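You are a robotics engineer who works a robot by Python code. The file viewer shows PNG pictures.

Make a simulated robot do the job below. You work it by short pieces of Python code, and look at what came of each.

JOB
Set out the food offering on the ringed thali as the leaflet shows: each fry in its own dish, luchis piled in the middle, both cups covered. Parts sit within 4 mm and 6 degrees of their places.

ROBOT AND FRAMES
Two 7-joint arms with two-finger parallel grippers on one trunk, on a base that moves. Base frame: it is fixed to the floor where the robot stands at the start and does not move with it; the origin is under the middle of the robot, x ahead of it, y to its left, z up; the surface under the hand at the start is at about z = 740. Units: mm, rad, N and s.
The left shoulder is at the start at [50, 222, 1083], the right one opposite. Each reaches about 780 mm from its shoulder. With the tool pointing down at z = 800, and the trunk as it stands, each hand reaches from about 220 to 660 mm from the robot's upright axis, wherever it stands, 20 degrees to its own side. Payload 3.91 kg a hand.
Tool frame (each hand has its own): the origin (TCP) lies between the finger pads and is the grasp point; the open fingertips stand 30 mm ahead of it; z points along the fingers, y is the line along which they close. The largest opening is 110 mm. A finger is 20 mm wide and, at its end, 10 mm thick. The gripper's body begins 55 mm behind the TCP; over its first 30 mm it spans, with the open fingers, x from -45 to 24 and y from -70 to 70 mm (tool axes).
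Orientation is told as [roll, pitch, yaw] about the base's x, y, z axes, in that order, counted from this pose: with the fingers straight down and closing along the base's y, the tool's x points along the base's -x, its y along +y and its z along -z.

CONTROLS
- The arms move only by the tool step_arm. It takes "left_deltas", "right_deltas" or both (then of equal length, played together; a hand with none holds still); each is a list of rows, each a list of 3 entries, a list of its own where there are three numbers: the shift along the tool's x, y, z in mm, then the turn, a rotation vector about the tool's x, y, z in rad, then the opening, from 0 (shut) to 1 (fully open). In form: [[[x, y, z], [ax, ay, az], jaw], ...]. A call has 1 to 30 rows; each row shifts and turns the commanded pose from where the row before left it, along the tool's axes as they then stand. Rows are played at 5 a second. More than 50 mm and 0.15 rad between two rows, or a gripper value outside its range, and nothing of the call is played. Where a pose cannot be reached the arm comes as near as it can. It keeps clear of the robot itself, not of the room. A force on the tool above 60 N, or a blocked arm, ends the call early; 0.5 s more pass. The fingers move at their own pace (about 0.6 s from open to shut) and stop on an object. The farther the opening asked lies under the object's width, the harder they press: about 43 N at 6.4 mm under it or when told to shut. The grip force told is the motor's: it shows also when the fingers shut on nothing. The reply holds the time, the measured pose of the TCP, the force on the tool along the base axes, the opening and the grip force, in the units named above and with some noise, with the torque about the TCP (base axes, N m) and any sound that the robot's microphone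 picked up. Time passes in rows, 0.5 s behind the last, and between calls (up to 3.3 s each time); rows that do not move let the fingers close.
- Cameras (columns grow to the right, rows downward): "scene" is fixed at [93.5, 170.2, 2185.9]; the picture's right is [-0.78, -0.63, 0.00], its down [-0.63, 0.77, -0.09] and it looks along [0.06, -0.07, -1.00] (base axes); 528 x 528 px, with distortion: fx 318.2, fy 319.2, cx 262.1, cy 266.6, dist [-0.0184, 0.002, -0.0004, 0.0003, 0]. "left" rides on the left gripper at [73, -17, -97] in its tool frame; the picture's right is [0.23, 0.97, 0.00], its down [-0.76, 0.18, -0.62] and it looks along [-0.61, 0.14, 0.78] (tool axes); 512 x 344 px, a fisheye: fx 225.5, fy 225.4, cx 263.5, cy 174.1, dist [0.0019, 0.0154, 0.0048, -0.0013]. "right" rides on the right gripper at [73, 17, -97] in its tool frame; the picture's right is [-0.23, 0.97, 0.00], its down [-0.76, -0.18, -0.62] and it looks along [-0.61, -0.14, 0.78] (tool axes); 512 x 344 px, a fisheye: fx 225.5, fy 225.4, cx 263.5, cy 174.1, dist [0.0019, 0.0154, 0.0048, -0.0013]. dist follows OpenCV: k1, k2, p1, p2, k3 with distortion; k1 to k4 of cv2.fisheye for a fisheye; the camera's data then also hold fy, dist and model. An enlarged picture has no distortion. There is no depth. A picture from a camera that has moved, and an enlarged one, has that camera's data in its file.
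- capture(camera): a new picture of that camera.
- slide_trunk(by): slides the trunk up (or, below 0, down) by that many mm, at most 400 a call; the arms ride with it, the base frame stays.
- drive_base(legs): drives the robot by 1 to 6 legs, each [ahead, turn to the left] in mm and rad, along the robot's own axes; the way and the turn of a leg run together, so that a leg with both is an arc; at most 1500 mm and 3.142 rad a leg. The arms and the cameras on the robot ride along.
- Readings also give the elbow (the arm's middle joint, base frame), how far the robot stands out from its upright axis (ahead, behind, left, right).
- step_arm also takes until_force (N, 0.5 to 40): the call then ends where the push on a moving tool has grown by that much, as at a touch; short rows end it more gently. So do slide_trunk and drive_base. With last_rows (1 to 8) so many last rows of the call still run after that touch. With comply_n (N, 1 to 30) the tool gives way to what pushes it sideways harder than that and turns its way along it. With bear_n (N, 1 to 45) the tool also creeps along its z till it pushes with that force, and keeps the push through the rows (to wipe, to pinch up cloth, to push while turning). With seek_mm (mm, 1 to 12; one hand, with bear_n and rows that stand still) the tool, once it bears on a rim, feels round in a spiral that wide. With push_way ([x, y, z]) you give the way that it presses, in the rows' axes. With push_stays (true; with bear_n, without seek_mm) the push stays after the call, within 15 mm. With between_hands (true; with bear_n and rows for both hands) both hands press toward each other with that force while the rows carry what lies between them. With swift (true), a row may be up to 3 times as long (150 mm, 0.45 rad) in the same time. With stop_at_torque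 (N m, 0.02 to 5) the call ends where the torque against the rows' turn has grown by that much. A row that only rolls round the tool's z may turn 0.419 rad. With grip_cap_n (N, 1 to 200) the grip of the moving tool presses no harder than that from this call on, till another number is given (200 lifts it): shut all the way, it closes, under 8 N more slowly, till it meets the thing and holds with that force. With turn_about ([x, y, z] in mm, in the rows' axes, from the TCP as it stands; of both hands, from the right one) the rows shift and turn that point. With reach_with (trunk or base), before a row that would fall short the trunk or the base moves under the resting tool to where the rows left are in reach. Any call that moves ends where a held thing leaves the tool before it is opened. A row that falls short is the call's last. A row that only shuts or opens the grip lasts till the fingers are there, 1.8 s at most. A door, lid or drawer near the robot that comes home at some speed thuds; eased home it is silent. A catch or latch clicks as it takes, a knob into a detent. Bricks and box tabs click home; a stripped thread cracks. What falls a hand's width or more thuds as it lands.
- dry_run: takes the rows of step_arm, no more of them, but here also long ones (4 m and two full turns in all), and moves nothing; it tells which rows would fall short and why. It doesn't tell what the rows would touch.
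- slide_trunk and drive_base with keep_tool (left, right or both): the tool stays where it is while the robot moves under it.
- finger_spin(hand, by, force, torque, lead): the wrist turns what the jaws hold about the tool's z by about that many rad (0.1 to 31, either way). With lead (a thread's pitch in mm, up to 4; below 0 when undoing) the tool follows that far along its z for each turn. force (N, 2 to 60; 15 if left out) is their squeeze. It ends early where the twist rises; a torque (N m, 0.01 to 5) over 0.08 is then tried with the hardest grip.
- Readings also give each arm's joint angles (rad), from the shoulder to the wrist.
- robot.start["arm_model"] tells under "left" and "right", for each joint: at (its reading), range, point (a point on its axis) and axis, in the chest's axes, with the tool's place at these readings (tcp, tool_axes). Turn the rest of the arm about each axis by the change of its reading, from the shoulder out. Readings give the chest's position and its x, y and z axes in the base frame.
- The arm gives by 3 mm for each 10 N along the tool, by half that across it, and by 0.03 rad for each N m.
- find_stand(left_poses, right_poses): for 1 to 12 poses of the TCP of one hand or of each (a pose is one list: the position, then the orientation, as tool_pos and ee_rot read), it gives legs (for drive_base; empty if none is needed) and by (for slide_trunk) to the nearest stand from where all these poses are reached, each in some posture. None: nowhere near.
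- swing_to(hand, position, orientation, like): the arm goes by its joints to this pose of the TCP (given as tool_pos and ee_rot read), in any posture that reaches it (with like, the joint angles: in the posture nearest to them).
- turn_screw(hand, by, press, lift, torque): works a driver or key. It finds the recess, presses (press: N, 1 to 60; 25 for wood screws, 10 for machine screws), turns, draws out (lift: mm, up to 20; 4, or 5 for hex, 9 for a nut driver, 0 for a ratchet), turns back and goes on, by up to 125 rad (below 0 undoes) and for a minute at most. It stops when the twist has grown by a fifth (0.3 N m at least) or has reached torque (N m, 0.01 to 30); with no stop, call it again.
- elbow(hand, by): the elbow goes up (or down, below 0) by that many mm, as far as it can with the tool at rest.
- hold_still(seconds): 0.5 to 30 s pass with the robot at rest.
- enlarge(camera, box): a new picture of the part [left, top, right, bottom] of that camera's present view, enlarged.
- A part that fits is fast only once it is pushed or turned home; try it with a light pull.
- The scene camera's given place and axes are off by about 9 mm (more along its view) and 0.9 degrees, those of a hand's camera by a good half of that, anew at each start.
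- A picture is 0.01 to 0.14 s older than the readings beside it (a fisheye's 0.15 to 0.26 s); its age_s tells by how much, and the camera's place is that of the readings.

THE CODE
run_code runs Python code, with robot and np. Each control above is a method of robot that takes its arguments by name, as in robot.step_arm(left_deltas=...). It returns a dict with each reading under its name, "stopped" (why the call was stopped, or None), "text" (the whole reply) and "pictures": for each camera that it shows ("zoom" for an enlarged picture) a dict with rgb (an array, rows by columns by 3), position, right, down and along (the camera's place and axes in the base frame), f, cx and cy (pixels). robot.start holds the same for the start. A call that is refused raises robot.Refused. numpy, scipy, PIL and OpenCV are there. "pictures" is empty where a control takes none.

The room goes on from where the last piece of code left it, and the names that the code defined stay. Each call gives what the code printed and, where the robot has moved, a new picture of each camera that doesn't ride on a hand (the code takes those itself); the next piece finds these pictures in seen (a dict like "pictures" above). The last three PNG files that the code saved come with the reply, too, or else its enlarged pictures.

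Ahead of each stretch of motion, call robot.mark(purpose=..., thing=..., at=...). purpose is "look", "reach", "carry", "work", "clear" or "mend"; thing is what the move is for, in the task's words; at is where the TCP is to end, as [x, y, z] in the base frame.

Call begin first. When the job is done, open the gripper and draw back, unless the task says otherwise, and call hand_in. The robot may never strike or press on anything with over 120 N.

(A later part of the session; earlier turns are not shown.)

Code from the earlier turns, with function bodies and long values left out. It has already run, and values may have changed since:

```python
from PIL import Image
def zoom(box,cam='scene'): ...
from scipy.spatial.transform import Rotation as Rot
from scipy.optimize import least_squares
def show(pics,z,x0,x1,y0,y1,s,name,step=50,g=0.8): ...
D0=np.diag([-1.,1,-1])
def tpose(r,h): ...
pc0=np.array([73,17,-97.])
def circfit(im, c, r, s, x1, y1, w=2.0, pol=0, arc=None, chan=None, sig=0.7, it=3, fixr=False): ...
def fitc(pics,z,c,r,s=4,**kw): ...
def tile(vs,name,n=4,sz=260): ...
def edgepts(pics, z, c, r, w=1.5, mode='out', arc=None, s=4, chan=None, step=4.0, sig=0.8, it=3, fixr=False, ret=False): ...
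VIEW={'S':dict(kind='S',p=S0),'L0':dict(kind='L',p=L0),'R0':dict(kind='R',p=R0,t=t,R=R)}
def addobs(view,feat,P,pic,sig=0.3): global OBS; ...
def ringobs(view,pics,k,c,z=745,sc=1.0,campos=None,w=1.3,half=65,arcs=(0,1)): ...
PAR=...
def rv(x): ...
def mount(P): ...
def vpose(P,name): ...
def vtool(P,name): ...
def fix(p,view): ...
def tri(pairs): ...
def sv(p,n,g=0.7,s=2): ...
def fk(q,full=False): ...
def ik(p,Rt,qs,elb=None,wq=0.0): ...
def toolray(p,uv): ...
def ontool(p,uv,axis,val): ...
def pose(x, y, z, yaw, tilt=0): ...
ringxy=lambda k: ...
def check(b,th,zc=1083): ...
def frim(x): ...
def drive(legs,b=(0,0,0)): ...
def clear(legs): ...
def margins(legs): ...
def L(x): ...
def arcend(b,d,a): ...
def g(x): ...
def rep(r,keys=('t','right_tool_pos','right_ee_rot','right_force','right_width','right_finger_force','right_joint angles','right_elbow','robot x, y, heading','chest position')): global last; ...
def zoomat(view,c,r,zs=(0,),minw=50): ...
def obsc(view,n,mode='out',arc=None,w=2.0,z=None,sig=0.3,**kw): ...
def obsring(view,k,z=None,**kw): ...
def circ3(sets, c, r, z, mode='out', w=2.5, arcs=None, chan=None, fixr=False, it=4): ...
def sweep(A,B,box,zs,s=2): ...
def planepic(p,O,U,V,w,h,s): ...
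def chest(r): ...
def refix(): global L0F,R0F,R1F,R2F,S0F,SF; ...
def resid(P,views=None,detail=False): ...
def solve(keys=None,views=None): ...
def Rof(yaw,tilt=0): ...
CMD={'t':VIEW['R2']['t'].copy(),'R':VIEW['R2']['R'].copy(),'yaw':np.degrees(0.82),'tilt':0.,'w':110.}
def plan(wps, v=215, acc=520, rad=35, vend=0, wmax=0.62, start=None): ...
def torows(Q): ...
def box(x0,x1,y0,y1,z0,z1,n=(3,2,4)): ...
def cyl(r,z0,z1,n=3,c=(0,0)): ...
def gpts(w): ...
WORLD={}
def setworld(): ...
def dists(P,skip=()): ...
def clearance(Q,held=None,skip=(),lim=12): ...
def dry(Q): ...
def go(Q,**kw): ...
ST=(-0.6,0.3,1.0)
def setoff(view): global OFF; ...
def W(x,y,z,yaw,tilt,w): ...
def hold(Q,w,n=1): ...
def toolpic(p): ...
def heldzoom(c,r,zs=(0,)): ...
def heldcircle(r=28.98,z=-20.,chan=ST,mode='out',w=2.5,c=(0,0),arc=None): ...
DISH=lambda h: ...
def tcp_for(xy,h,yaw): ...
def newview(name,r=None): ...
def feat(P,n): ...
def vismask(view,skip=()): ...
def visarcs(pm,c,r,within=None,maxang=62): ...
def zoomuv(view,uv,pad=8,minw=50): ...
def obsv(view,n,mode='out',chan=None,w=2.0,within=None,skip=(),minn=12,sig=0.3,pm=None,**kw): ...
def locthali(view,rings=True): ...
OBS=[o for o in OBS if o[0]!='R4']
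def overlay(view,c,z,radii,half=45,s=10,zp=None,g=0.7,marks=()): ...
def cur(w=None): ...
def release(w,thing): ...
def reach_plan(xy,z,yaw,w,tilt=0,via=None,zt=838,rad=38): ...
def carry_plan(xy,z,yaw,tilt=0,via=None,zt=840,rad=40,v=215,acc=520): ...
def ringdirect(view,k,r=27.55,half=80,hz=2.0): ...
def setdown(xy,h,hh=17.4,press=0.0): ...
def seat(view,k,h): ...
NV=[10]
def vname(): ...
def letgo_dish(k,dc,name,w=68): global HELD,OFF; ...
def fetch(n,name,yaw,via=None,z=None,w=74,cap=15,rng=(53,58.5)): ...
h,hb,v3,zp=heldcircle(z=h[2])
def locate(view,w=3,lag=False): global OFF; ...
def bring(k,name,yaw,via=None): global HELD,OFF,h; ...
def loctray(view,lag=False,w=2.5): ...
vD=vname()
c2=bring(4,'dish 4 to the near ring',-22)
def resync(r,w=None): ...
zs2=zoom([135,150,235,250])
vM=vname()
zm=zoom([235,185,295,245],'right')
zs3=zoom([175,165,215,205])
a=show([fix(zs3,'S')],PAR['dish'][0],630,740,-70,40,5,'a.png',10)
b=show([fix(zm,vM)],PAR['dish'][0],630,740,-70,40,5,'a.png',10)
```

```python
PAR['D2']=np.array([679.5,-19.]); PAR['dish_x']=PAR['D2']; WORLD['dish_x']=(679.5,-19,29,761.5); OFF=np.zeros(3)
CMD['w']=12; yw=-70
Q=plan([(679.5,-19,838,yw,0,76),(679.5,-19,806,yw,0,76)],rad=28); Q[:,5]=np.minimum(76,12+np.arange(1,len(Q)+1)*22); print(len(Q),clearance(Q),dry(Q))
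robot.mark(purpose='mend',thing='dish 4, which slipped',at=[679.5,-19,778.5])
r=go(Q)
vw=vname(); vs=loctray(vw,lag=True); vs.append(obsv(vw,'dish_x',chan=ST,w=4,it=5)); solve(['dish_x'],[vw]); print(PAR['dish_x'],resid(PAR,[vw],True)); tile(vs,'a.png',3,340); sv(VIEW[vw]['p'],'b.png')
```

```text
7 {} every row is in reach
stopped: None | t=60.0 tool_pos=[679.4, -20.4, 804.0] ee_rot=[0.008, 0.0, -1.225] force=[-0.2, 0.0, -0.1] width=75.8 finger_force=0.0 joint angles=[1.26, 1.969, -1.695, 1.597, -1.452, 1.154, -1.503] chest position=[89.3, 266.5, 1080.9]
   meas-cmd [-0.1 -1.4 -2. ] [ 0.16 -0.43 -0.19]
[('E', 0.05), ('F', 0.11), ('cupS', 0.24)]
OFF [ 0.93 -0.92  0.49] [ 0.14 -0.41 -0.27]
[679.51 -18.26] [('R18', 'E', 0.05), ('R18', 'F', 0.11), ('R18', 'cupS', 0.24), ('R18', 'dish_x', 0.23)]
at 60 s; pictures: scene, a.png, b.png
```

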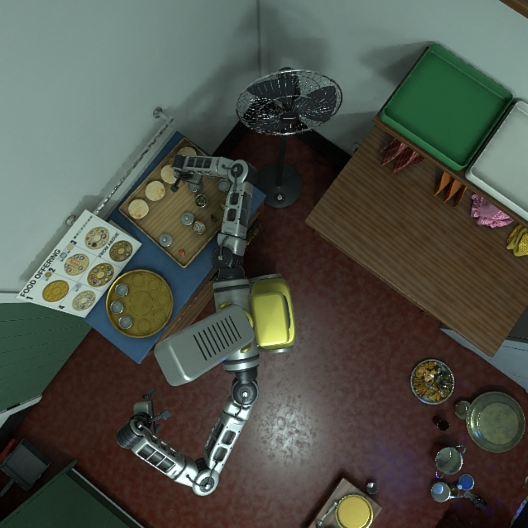

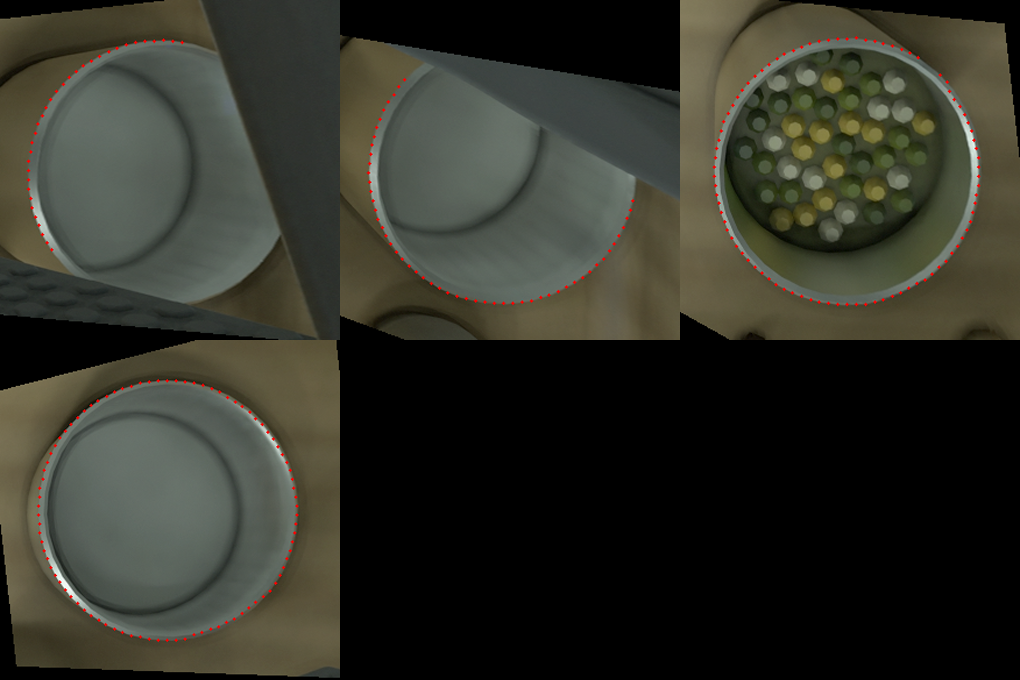

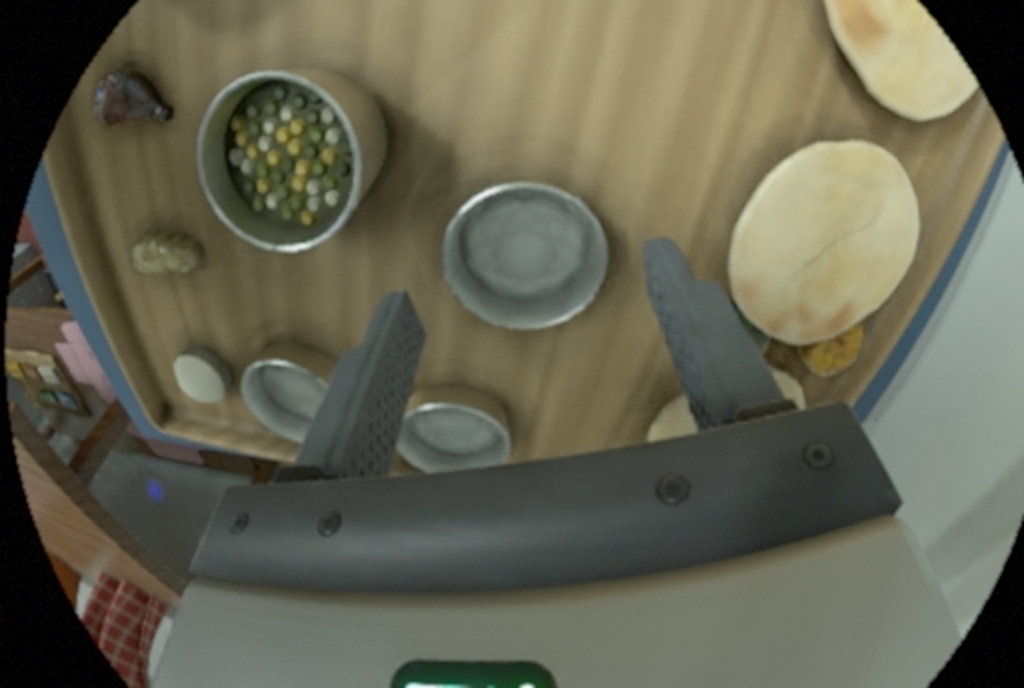

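```python
vD2=vw; zyD=zoomat(vw,(834,-44,750),28); zpD=zoomat(vw,(513,45,750),28); zbD2=zoomat(vw,(512,-28,750),28); zl3b=zoomat(vw,(801,5,757),55)
OFF[2]=-0.8
xy=PAR.pop('dish_x'); OBS=[o for o in OBS if o[1]!='dish_x']; PAR.pop('D2')
Q=plan([W(*xy,778.3,yw,0,76)],v=90); print(clearance(Q)); Q=hold(hold(Q,76),0)
r=go(Q,grip_cap_n=25); del WORLD['dish_x']
h,hb,v,zp=heldcircle(z=-18); sv(zp,'a.png')
```

```text
{'dish_x': (8.7, 2), 'floor': (5.1, 2)}
stopped: None | t=61.9 tool_pos=[679.2, -18.3, 780.5] ee_rot=[0.01, 0.0, -1.225] force=[0.6, 0.0, 1.5] width=55.7 finger_force=17.8 joint angles=[1.243, 1.932, -1.763, 1.576, -1.445, 1.065, -1.496] chest position=[89.1, 266.5, 1080.9]
   meas-cmd [ 0.6 -1.   1.4] [ 0.2  -0.54 -0.19]
held level [  0.26  -0.26 -17.9 ] rms 0.18 | free [  0.27  -0.25 -17.91] tilt [0.  0.1] rms 0.18 87
at 62 s; pictures: scene, a.png
```

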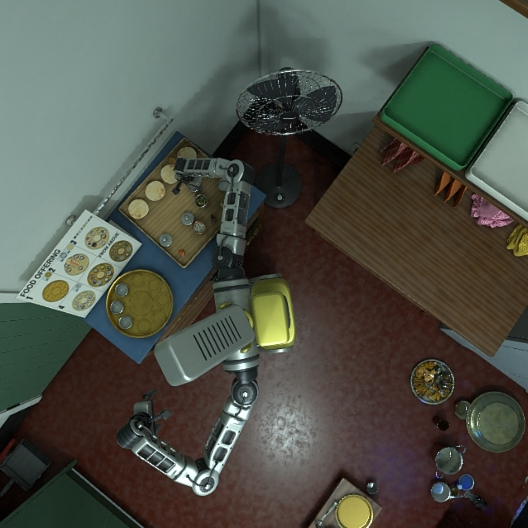

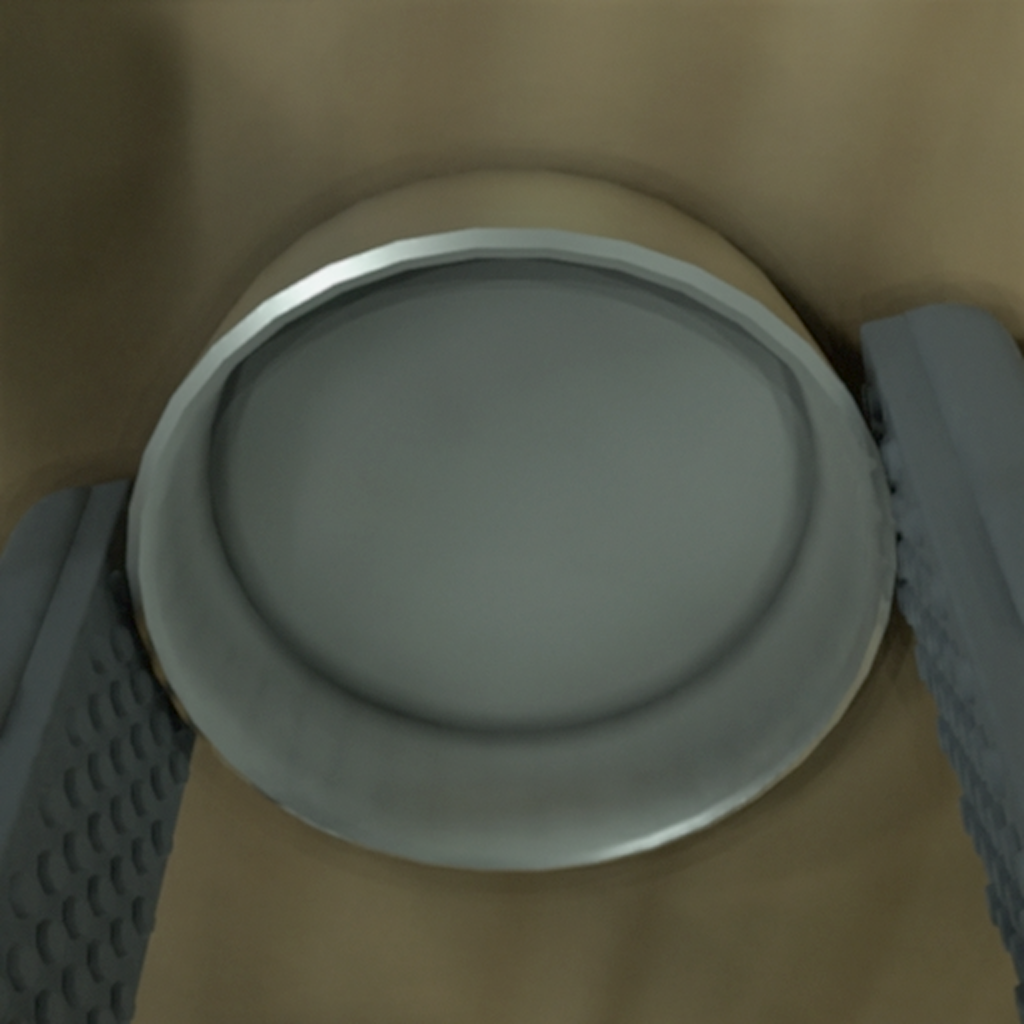

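```python
def carry_plan(xy,z,yaw,tilt=0,via=None,zt=843,rad=40,v=205,acc=380):
    c=cur(); wp=[(c[0],c[1],zt,c[3],c[4],0)]
    if via is not None: wp+=via
    wp+=[(xy[0],xy[1],zt,yaw,tilt,0),(xy[0],xy[1],z,yaw,tilt,0)]
    return hold(plan(wp,rad=[rad]+[60]*(len(wp)-3)+[rad],v=v,acc=acc),0)
_go=go
def go(Q,**kw):
    r=_go(Q,**kw)
    if r['stopped'] is not None: resync(r,w=np.atleast_2d(Q)[-1][5]); print('RESYNC')
    return r
OFF=np.zeros(3)
c2=bring(4,'dish 4 to the near ring',-22)
assert c2 is not None and np.linalg.norm(c2-ringxy(4))<1.5
r=setdown(c2,h,press=0.2); dc=seat(vname(),4,h)
```

```text
held level [  0.26  -0.27 -17.9 ] rms 0.18 | free [  0.28  -0.25 -17.92] tilt [0.  0.2] rms 0.18 87
21 {'floor': (2.9, 0)}
stopped: None | t=66.8 tool_pos=[419.7, 543.2, 789.7] ee_rot=[0.005, -0.005, -0.384] force=[0.0, -0.7, 0.9] width=55.8 finger_force=24.6 joint angles=[1.29, 0.403, -1.539, 1.658, -1.84, 1.515, -0.679] chest position=[88.8, 265.8, 1078.5]
   meas-cmd [ 0.4  0.4 -0.3] [ 0.16 -0.37 -0.  ]
[('mid', 0.28), ('dish_2', 0.15)]
OFF [ 1.35  0.58 -2.27] [ 0.14 -0.35  0.03]
held level [  0.12  -0.44 -17.8 ] rms 0.2 | free [  0.17  -0.39 -17.87] tilt [-0.   0.7] rms 0.19 77
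ring 4 seen-map [ 0.01 -0.45] n 36 / 36 rms 0.09
move [ -1.74  -0.52 -12.35]
stopped: None | t=67.8 tool_pos=[420.5, 541.1, 779.1] ee_rot=[0.006, -0.005, -0.384] force=[0.1, -0.5, 2.8] width=55.8 finger_force=25.2 joint angles=[1.272, 0.4, -1.552, 1.648, -1.859, 1.496, -0.679] chest position=[88.7, 265.6, 1078.6]
   meas-cmd [ 2.9 -1.2  1.5] [ 0.21 -0.39 -0.  ]
   mean force [-0.29, -0.66, 2.29] moment [0.03, -0.04, 0.0]
[('mid', 0.14), ('dish_2', 0.16)]
OFF [2.61 0.74 0.16] [ 0.09 -0.4   0.1 ]
ring 4 seen-map [ 0.28 -0.56] n 26 / 29 rms 0.09
held level [  0.21  -0.47 -17.89] rms 0.21 | free [  0.23  -0.4  -17.89] tilt [0.1 0.7] rms 0.2 78
dish z - floor 17.06 dish - ring map [ 1.47 -0.32] dish - ring seen [1.19 0.24]
at 68 s; pictures: scene, b.png, a.png
```

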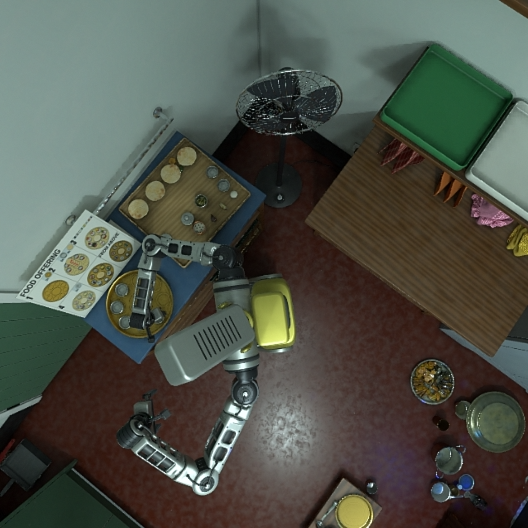

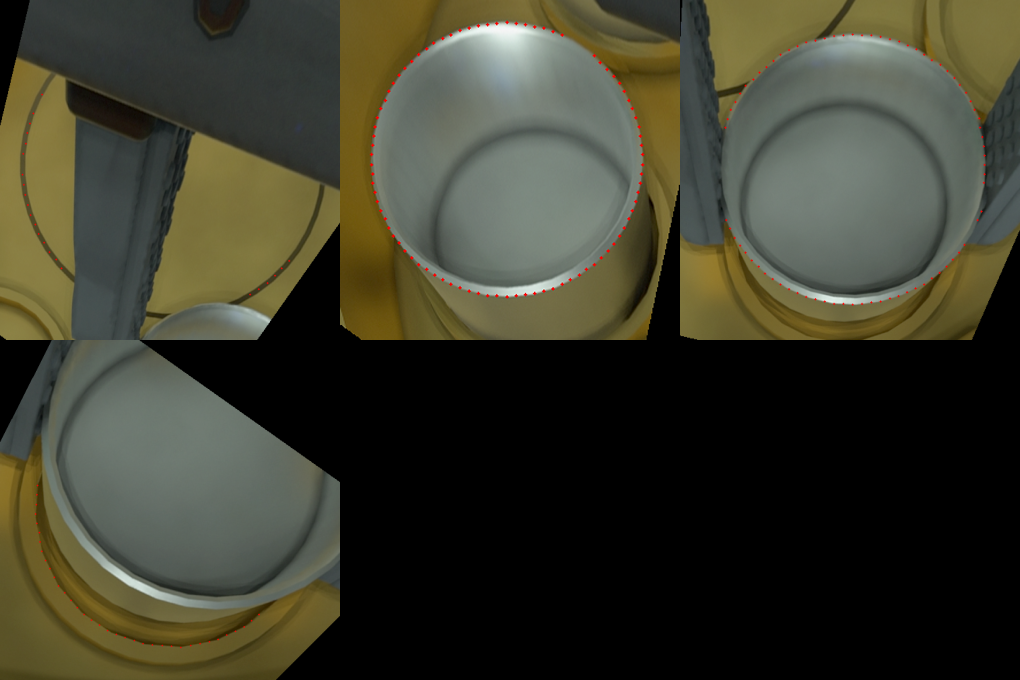

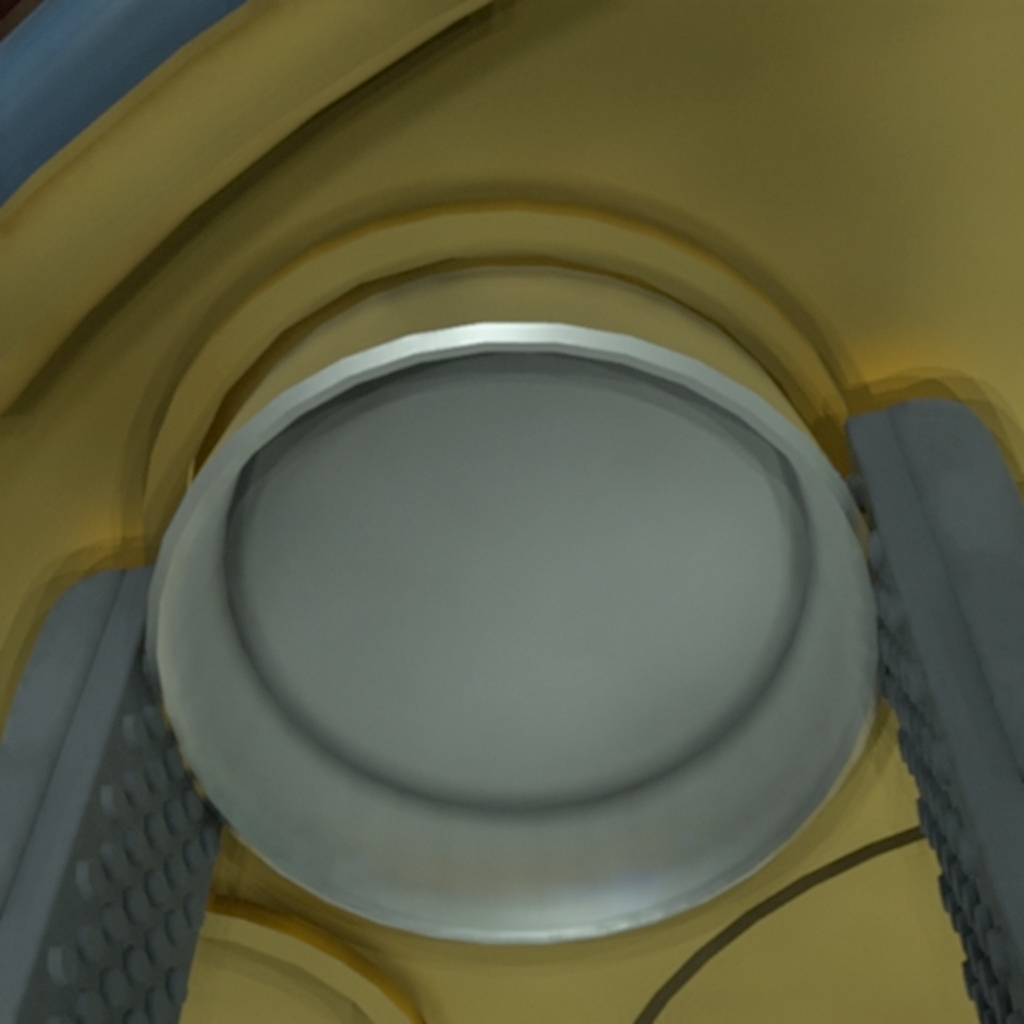

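```python
letgo_dish(4,dc,'dish 4')
CMD['R']=rv(np.radians([0.14,-0.36,-0.1]))@CMD['R']; CMD['t']=CMD['t']+[1.8,0.2,-0.3]
fetch('E','dish 5',-68,z=778.5,cap=25,w=72)
HELD=DISH(np.array([0,0,-18.])); vE=vname(); vs=loctray(vE); sv(VIEW[vE]['p'],'a.png')
zgE=zoomat(vE,(780,-42,750),28); zl4=zoomat(vE,(797,-102,757),55); sv(zgE,'b.png')
```

```text
stopped: None | t=68.4 tool_pos=[419.7, 542.6, 777.8] ee_rot=[0.006, -0.007, -0.384] force=[-0.1, -0.6, -1.1] width=67.9 finger_force=0.1 joint angles=[1.271, 0.4, -1.553, 1.648, -1.861, 1.494, -0.679] chest position=[88.8, 265.8, 1078.5]
   meas-cmd [2.1 0.3 0.2] [ 0.17 -0.5  -0.  ]
[('mid', 0.17), ('dish_2', 0.2), ('dish_4', 0.15)]
OFF [ 2.48  0.73 -0.77] [ 0.09 -0.4   0.1 ]
dish_4 - ring [ 1.23 -0.16]
22 {'E': (7.0, 21), 'dish_4': (4.5, 0), 'thrim': (6.7, 0), 'trayrim': (4.3, 20), 'floor': (4.5, 21)}
stopped: None | t=74.1 tool_pos=[652.4, -122.9, 777.9] ee_rot=[0.002, 0.001, -1.191] force=[-0.3, -0.1, 0.6] width=54.1 finger_force=22.0 joint angles=[1.333, 2.075, -1.897, 1.415, -1.347, 1.065, -1.868] chest position=[89.7, 266.4, 1079.6]
   meas-cmd [-2.1 -1.6 -0.6] [ 0.1  -0.08 -0.24]
[('F', 0.18)]
OFF [-1.44 -0.42 -1.44] [ 0.12 -0.16 -0.27]
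at 74 s; pictures: scene, a.png, b.png
```

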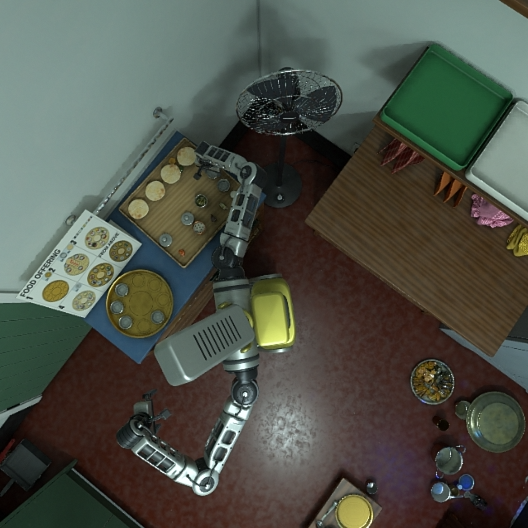

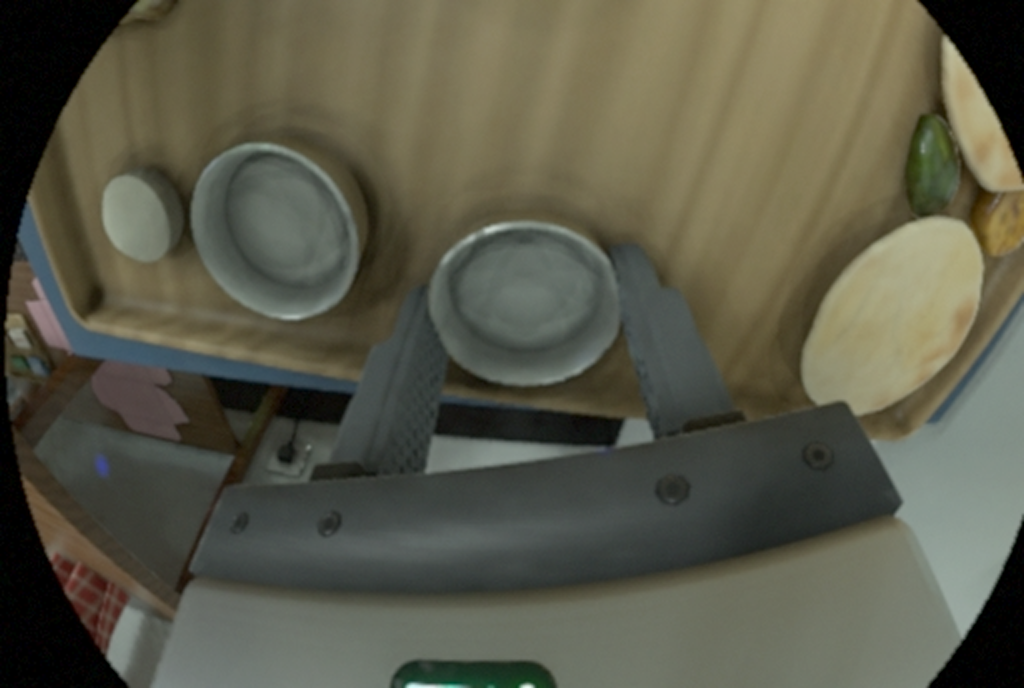

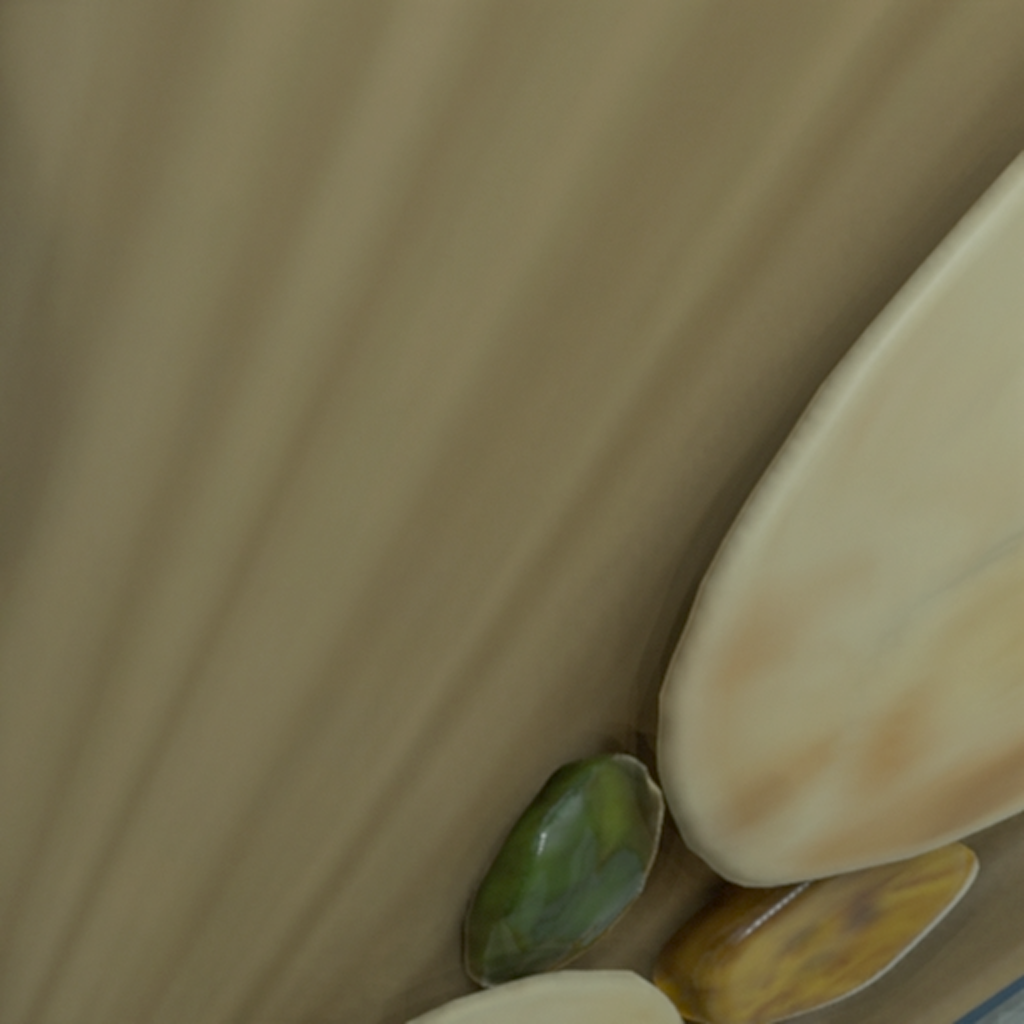

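```python
zwE=zoomat(vE,(510,-103,750),24); OFF=np.zeros(3)
c2=bring(7,'dish 5 to the far-right ring',-45)
assert c2 is not None and np.linalg.norm(c2-ringxy(7))<1.5
r=setdown(c2,h,press=0.0); dc=seat(vname(),7,h)
```

```text
held level [ -0.47  -0.47 -16.23] rms 0.14 | free [ -0.54  -0.44 -16.09] tilt [0.2 0.1] rms 0.14 72
21 {'trayrim': (6.3, 0), 'floor': (3.9, 0)}
stopped: None | t=78.7 tool_pos=[599.3, 479.6, 791.5] ee_rot=[-0.001, 0.002, -0.789] force=[-0.2, -0.1, -0.3] width=54.1 finger_force=22.7 joint angles=[1.258, 0.719, -1.429, 1.445, -1.794, 1.473, -0.813] chest position=[88.1, 267.5, 1081.8]
   meas-cmd [-0.8  0.9  1.5] [ 0.04  0.12 -0.21]
[('mid', 0.19), ('dish_0', 0.2)]
OFF [1.62 0.71 2.08] [ 0.09  0.07 -0.29]
held level [ -0.56  -0.47 -16.17] rms 0.11 | free [ -0.71  -0.43 -15.87] tilt [0.4 0. ] rms 0.11 71
ring 7 seen-map [0.18 0.62] n 35 / 35 rms 0.09
move [ -1.98   0.25 -13.78]
stopped: None | t=79.8 tool_pos=[596.6, 479.4, 778.3] ee_rot=[-0.001, 0.002, -0.789] force=[-0.5, 0.3, 1.7] width=54.1 finger_force=23.1 joint angles=[1.237, 0.712, -1.438, 1.438, -1.808, 1.449, -0.81] chest position=[88.0, 267.5, 1081.8]
   meas-cmd [-1.6  0.5  2.1] [ 0.04  0.12 -0.21]
   mean force [-0.32, 0.72, 1.08] moment [0.0, 0.01, -0.01]
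[('mid', 0.26), ('dish_0', 0.17)]
OFF [0.59 1.36 1.44] [ 0.08  0.03 -0.24]
held level [ -0.49  -0.5  -16.37] rms 0.11 | free [ -0.66  -0.44 -16.02] tilt [0.4 0.1] rms 0.11 71
dish z - floor 18.44 dish - ring map [-0.83  1.23] dish - ring seen None
at 80 s; pictures: scene, b.png, a.png
```

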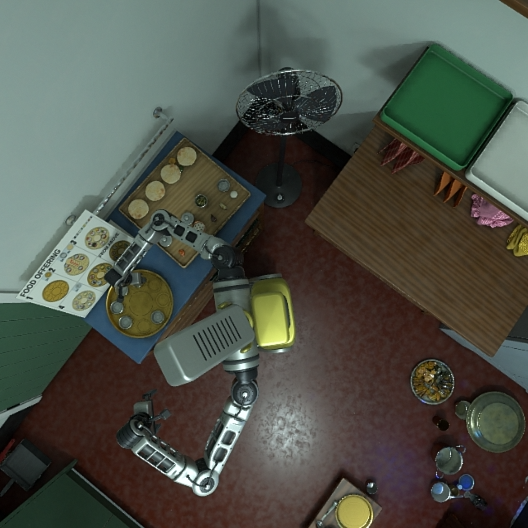

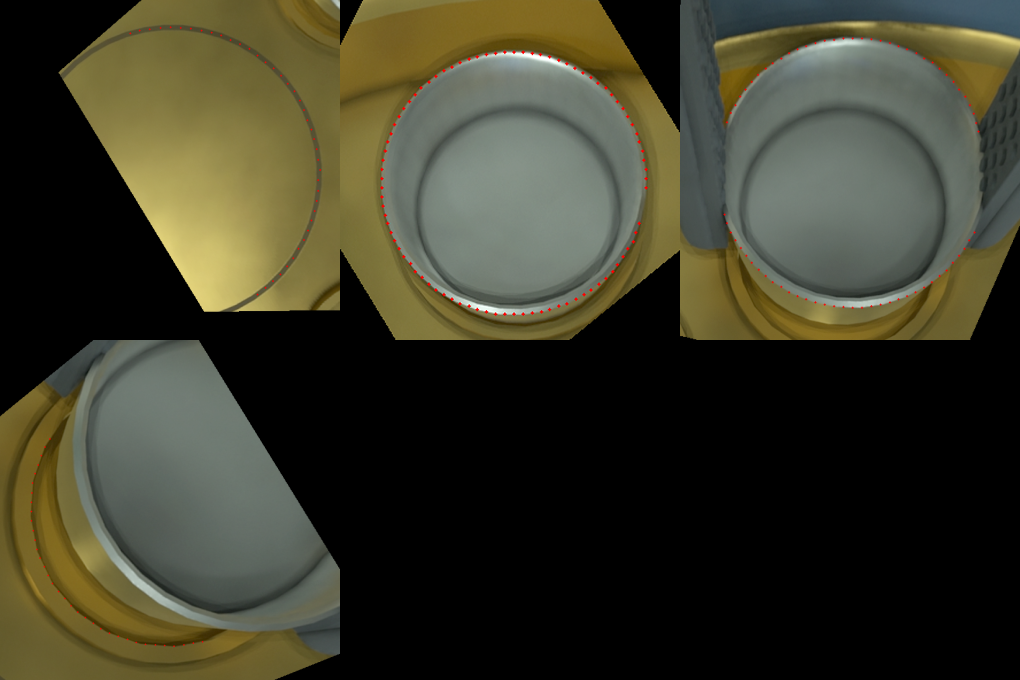

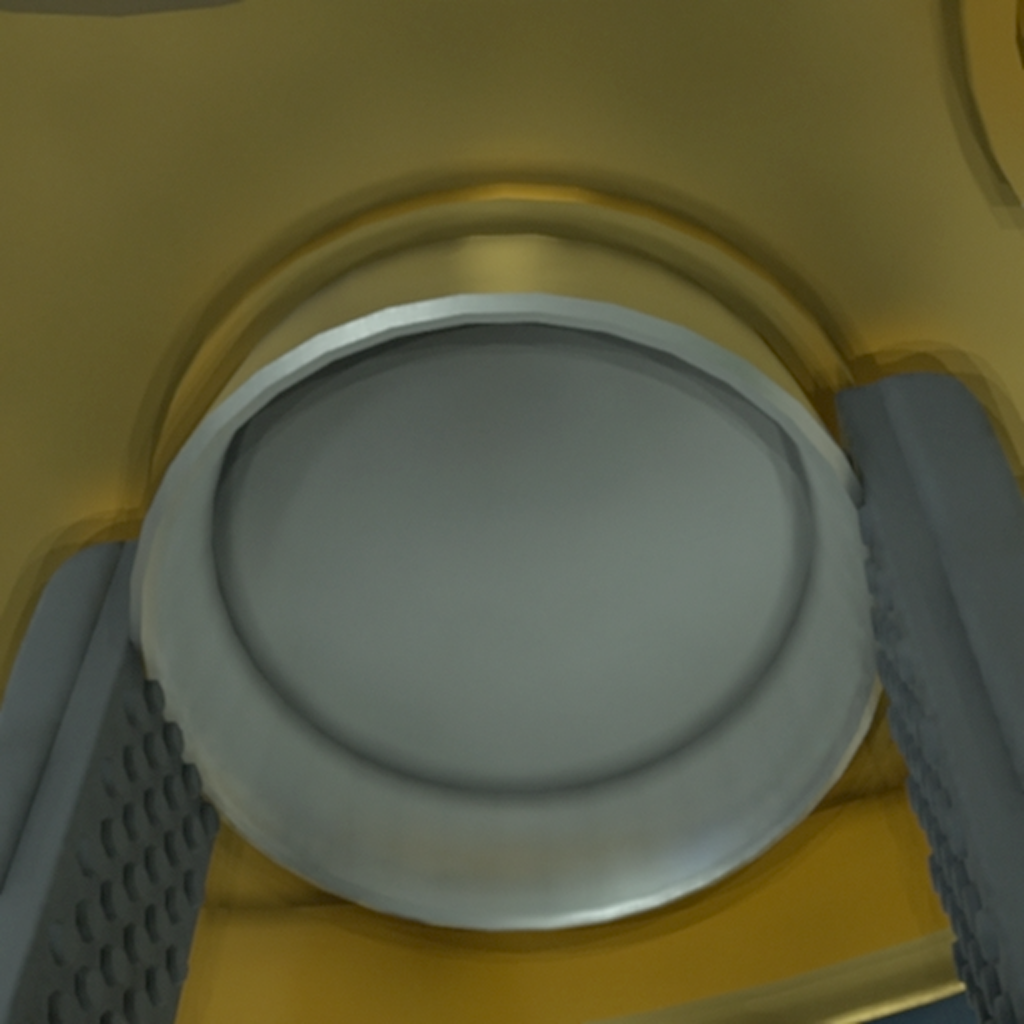

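```python
letgo_dish(7,dc,'dish 5')
def freecircle(view,n,r,chan=ST,z=None):
    c,_=feat(PAR,n); d=[o for o in OBS if o[0]==view and o[1]==n][0][2]; o,Rm=vpose(PAR,view); D=d@Rm.T
    def f(x):
        nn=np.array([x[3],x[4],1]); X=o+D*(((x[:3]-o)@nn)/(D@nn))[:,None]; return np.r_[np.linalg.norm(X-x[:3],axis=1)-r,x[3:]*0.01]
    b=least_squares(f,np.r_[c,0,0],loss='soft_l1',f_scale=0.2); print(n,b.x[:3].round(2),'above floor',(b.x[2]-PAR['th'][4]).round(2),'tilt',np.degrees(b.x[3:]).round(1)); return b.x
vw='R%d'%NV[0]; freecircle(vw,'dish_7',28.98); freecircle(vw,'dish_0',28.98)
sv(zoomat(vw,np.r_[ringxy(7),750],40),'a.png')
```

```text
stopped: None | t=80.4 tool_pos=[597.3, 478.6, 776.6] ee_rot=[-0.001, 0.002, -0.789] force=[-0.5, 0.1, -0.7] width=68.2 finger_force=0.0 joint angles=[1.236, 0.712, -1.44, 1.438, -1.808, 1.447, -0.81] chest position=[88.1, 267.5, 1081.7]
   meas-cmd [-0.9 -0.3  0.4] [ 0.04  0.12 -0.21]
[('mid', 0.2), ('dish_0', 0.2), ('dish_7', 0.25)]
OFF [0.8  0.64 0.12] [ 0.06  0.1  -0.29]
dish_7 - ring [-0.59  0.86]
dish_7 [598.17 480.09 760.64] above floor 17.79 tilt [ 0.4 -0.6]
dish_0 [625.2  553.9  760.82] above floor 17.97 tilt [ 0.6 -0.7]
at 80 s; pictures: scene, a.png
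```

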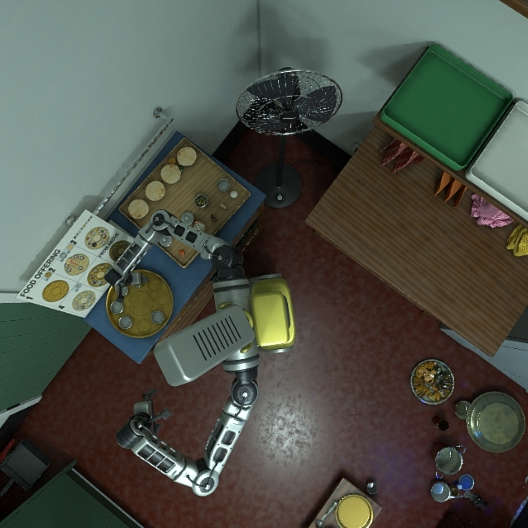

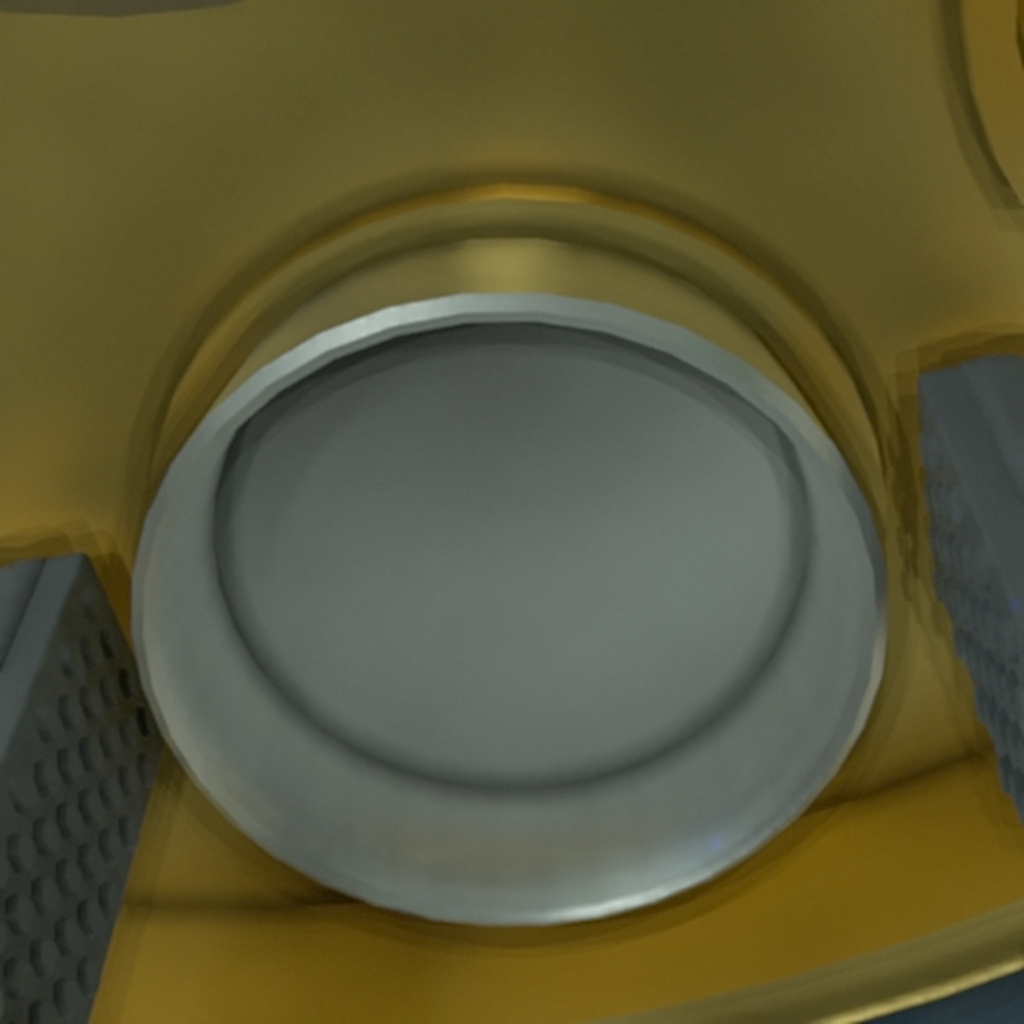

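```python
def bring(k,name,yaw,via=None):
    global HELD,h,OFF
    h,hb,v,zp=heldcircle(z=-18); HELD=DISH(h); tg=tcp_for(ringxy(k),h,yaw)-[0.4,0.6]
    Q=hold(carry_plan(tg,789,yaw,via=via),0,3); cl=clearance(Q,HELD); print(len(Q),cl); assert all(v[0]>2 for k_,v in cl.items() if k_!='floor'); d=dry(Q); assert d.startswith('every row'),d
    robot.mark(purpose='carry',thing=name,at=[float(tg[0]),float(tg[1]),779])
    r=go(Q); assert r['stopped'] is None
    vw=vname(); vs=locate(vw); h,hb,v3,zp=heldcircle(z=h[2]); c2,v=ringdirect(vw,k,27.45,hz=2.5)
    tile(vs[:4]+[v3]+([v] if v is not None else []),'b.png',3,340); return c2
fetch('F','dish 6',-48,z=779.5,cap=25,w=72)
HELD=DISH(np.array([0,0,-18.])); vF=vname(); vs=loctray(vF); sv(VIEW[vF]['p'],'c.png')
zwF=zoomat(vF,(510,-103,750),24); zbF=zoomat(vF,(512,-28,750),28); OFF=np.zeros(3)
c2=bring(6,'dish 6 to the right ring',-75)
assert c2 is not None and np.linalg.norm(c2-ringxy(6))<1.5
r=setdown(c2,h,press=0.2); dc=seat(vname(),6,h)
```

```text
19 {'F': (7.0, 17), 'dish_0': (8.2, 0), 'dish_7': (4.2, 0), 'trayrim': (6.5, 18), 'floor': (5.5, 18)}
stopped: None | t=85.3 tool_pos=[572.1, -106.2, 780.0] ee_rot=[-0.004, 0.004, -0.843] force=[-0.8, 0.4, -0.7] width=56.1 finger_force=14.8 joint angles=[1.328, 2.311, -1.932, 1.768, -1.499, 1.016, -2.077] chest position=[88.1, 267.5, 1082.1]
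   meas-cmd [-1.1 -1.   0.5] [ 0.02  0.32 -0.3 ]
[('cupS', 0.13)]
OFF [-1.75 -0.99 -0.73] [-0.01  0.25 -0.25]
held level [  0.26  -0.05 -17.49] rms 0.17 | free [  0.23  -0.09 -17.45] tilt [-0.  -0.4] rms 0.17 87
24 {'floor': (3.6, 0)}
stopped: None | t=90.2 tool_pos=[526.1, 445.5, 787.8] ee_rot=[-0.005, 0.005, -1.312] force=[-0.4, 0.0, -0.5] width=56.3 finger_force=25.5 joint angles=[1.197, 0.824, -1.428, 1.813, -1.843, 1.496, -0.028] chest position=[88.7, 265.8, 1079.1]
   meas-cmd [-1.   0.8 -1.2] [ 0.2   0.35 -0.17]
[('mid', 0.27), ('dish_0', 0.21), ('dish_4', 1.03), ('dish_7', 0.13)]
OFF [ 0.66  0.57 -2.14] [ 0.19  0.16 -0.01]
held level [  0.14  -0.38 -17.21] rms 0.16 | free [  0.2   -0.4  -17.33] tilt [-0.2 -0. ] rms 0.16 78
ring 6 seen-map [0.93 0.18] n 32 / 33 rms 0.1
move [ 1.01  0.18 -9.6 ]
stopped: None | t=91.3 tool_pos=[528.0, 444.5, 778.8] ee_rot=[-0.005, 0.005, -1.312] force=[0.4, 0.1, -1.0] width=56.3 finger_force=25.2 joint angles=[1.183, 0.819, -1.436, 1.794, -1.857, 1.477, -0.04] chest position=[88.7, 265.8, 1079.1]
   meas-cmd [-0.1 -0.4 -0.6] [ 0.2   0.35 -0.17]
   mean force [-0.68, -0.08, 0.12] moment [-0.02, 0.01, -0.01]
[('mid', 0.3), ('dish_0', 0.23), ('dish_4', 0.99), ('dish_7', 0.11)]
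OFF [ 2.07  0.41 -1.85] [ 0.18  0.14 -0.02]
ring 6 seen-map [0.88 0.16] n 18 / 19 rms 0.07
held level [  0.23  -0.42 -17.54] rms 0.17 | free [  0.27  -0.45 -17.63] tilt [-0.1 -0.2] rms 0.17 79
dish z - floor 17.17 dish - ring map [ 2.29 -0.02] dish - ring seen [ 1.41 -0.18]
at 91 s; pictures: scene, c.png, b.png, a.png
```

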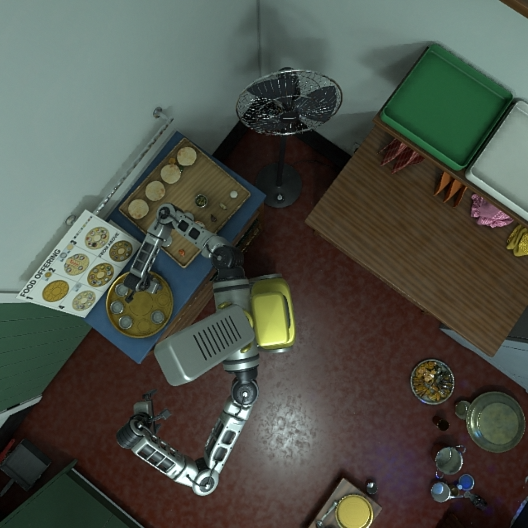

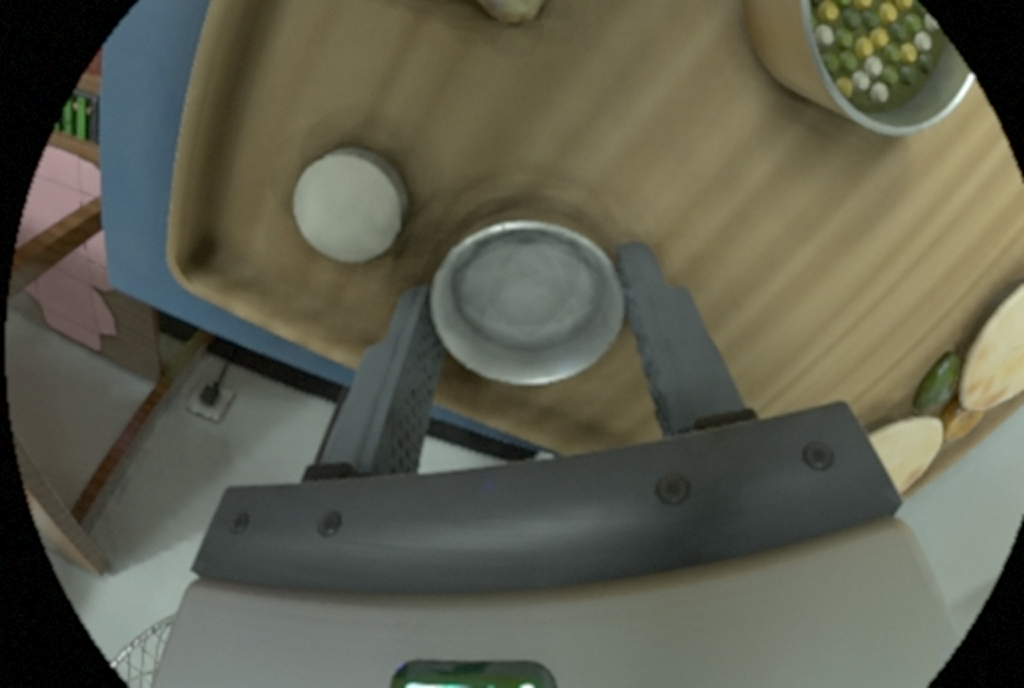

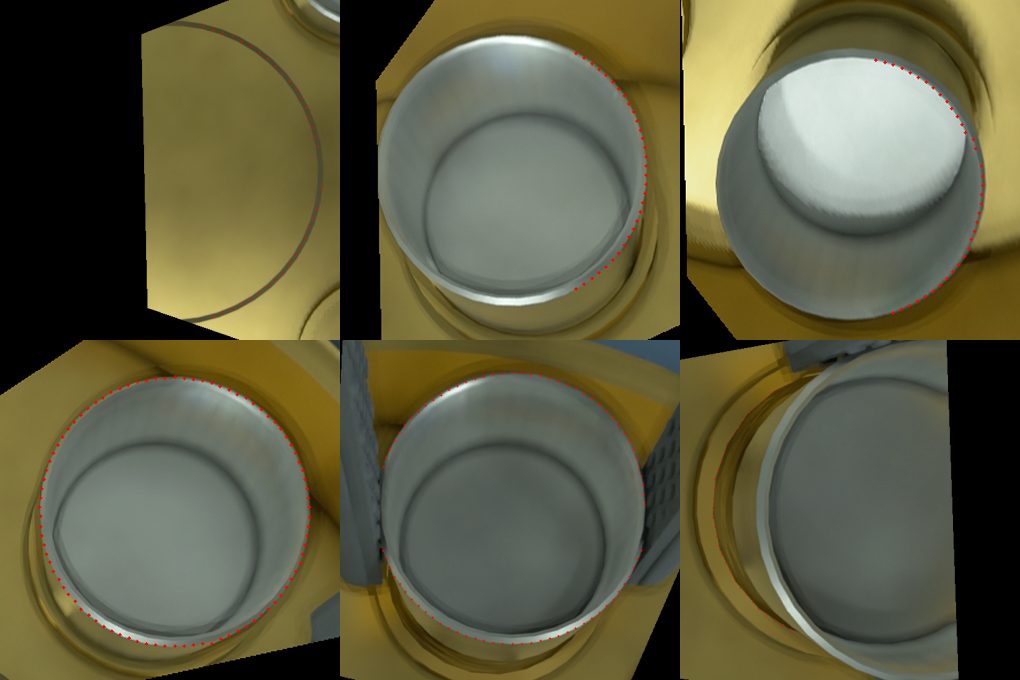

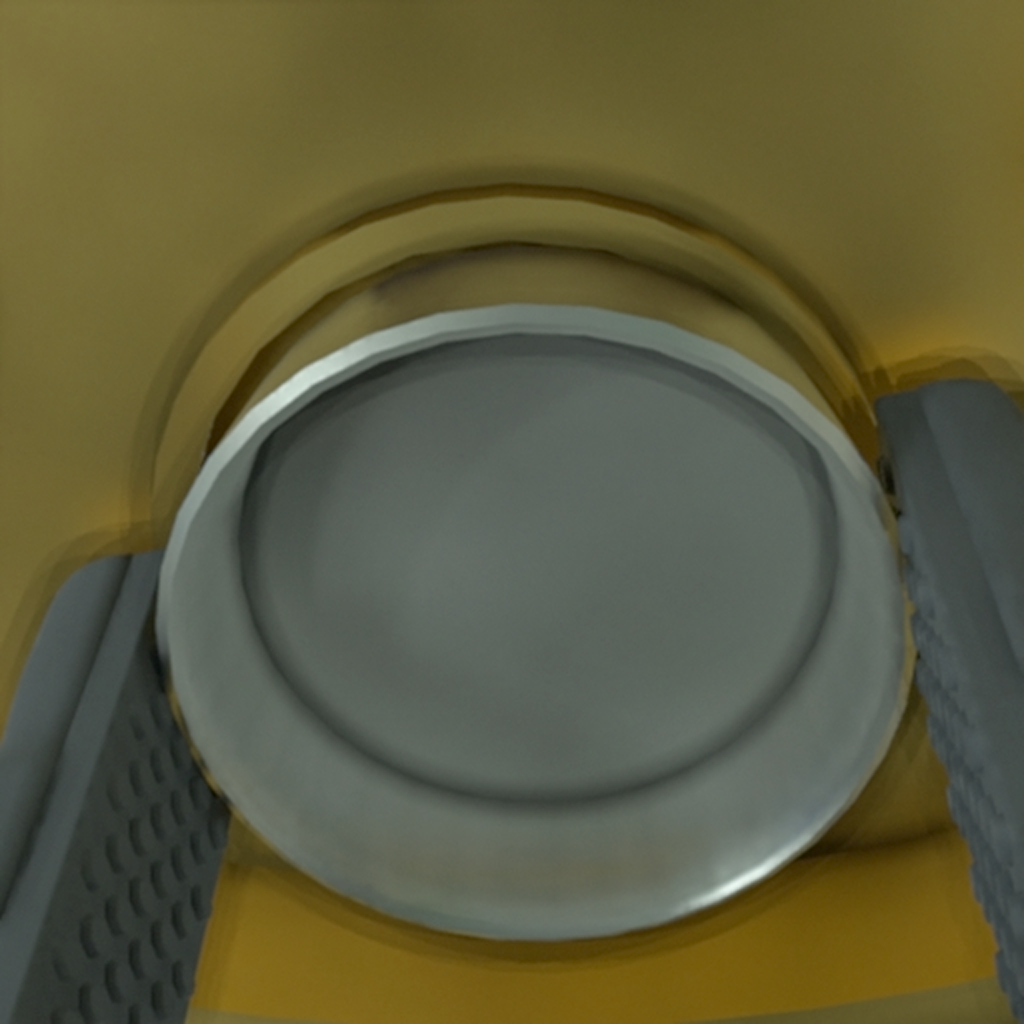

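```python
def prune(lim=0.5):
    global OBS
    det=resid(PAR,detail=True); bad={(a,b) for a,b,e in det if e>lim}; print('pruned',bad); OBS=[o for o in OBS if (o[0],o[1]) not in bad]
letgo_dish(6,dc,'dish 6'); prune()
import time; t0=time.time(); sd=solve(); refix(); print(time.time()-t0)
vw='R%d'%NV[0]; freecircle(vw,'dish_6',28.98); setoff(vw)
print(PAR['th'],PAR['dish'],PAR['Rm'].round(4),np.degrees(PAR['th'][2]))
for k in (0,1,2,4,6,7): print(k,(PAR['dish_%d'%k]-ringxy(k)).round(2))
zs4=zoom([112,135,200,223]); zs5=zoom([150,130,238,218]); SF2=[fix(zs4,'S'),fix(zs5,'S')]
show(SF2,759,735,885,-170,300,2.6,'a.png',10)
a=show([fix(zl3b,vD2)],759,740,870,-70,65,4,'b.png',10); b=show([fix(zl4,vE)],759,740,870,-165,-30,4,'b.png',10); Image.fromarray(np.hstack([a,b])).save('b.png')
```

```text
stopped: None | t=91.9 tool_pos=[528.0, 444.6, 779.0] ee_rot=[-0.002, 0.0, -1.312] force=[-0.1, 0.1, 0.4] width=68.3 finger_force=0.1 joint angles=[1.185, 0.817, -1.438, 1.794, -1.859, 1.482, -0.037] chest position=[88.7, 265.7, 1079.1]
   meas-cmd [-0.1 -0.3 -0.4] [-0.03  0.11 -0.17]
[('mid', 0.36), ('dish_0', 0.2), ('dish_4', 1.06), ('dish_7', 0.11), ('dish_6', 0.43)]
OFF [ 1.76  0.72 -1.73] [-0.17 -0.1   0.  ]
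dish_6 - ring [1.95 0.55]
pruned {('R28', 'dish_4'), ('R29', 'dish_4'), ('R27', 'dish_4')}
25.27401876449585
dish_6 [528.06 445.29 761.91] above floor 17.49 tilt [ 0.2 -0.4]
OFF [ 0.27  0.4  -0.4 ] [-0.11 -0.   -0.22]
[521.19 547.92   0.05 103.25 744.43  55.    27.56  31.11] [762.16  28.93] [ 0.38  1.    2.49  0.01 -0.    0.  ] 3.1252095006477156
0 [-0.07  0.13]
1 [-0.75  1.34]
2 [-0.38  0.57]
4 [0.95 0.31]
6 [1.23 0.69]
7 [-1.    0.83]
at 92 s; pictures: scene, a.png, b.png
```

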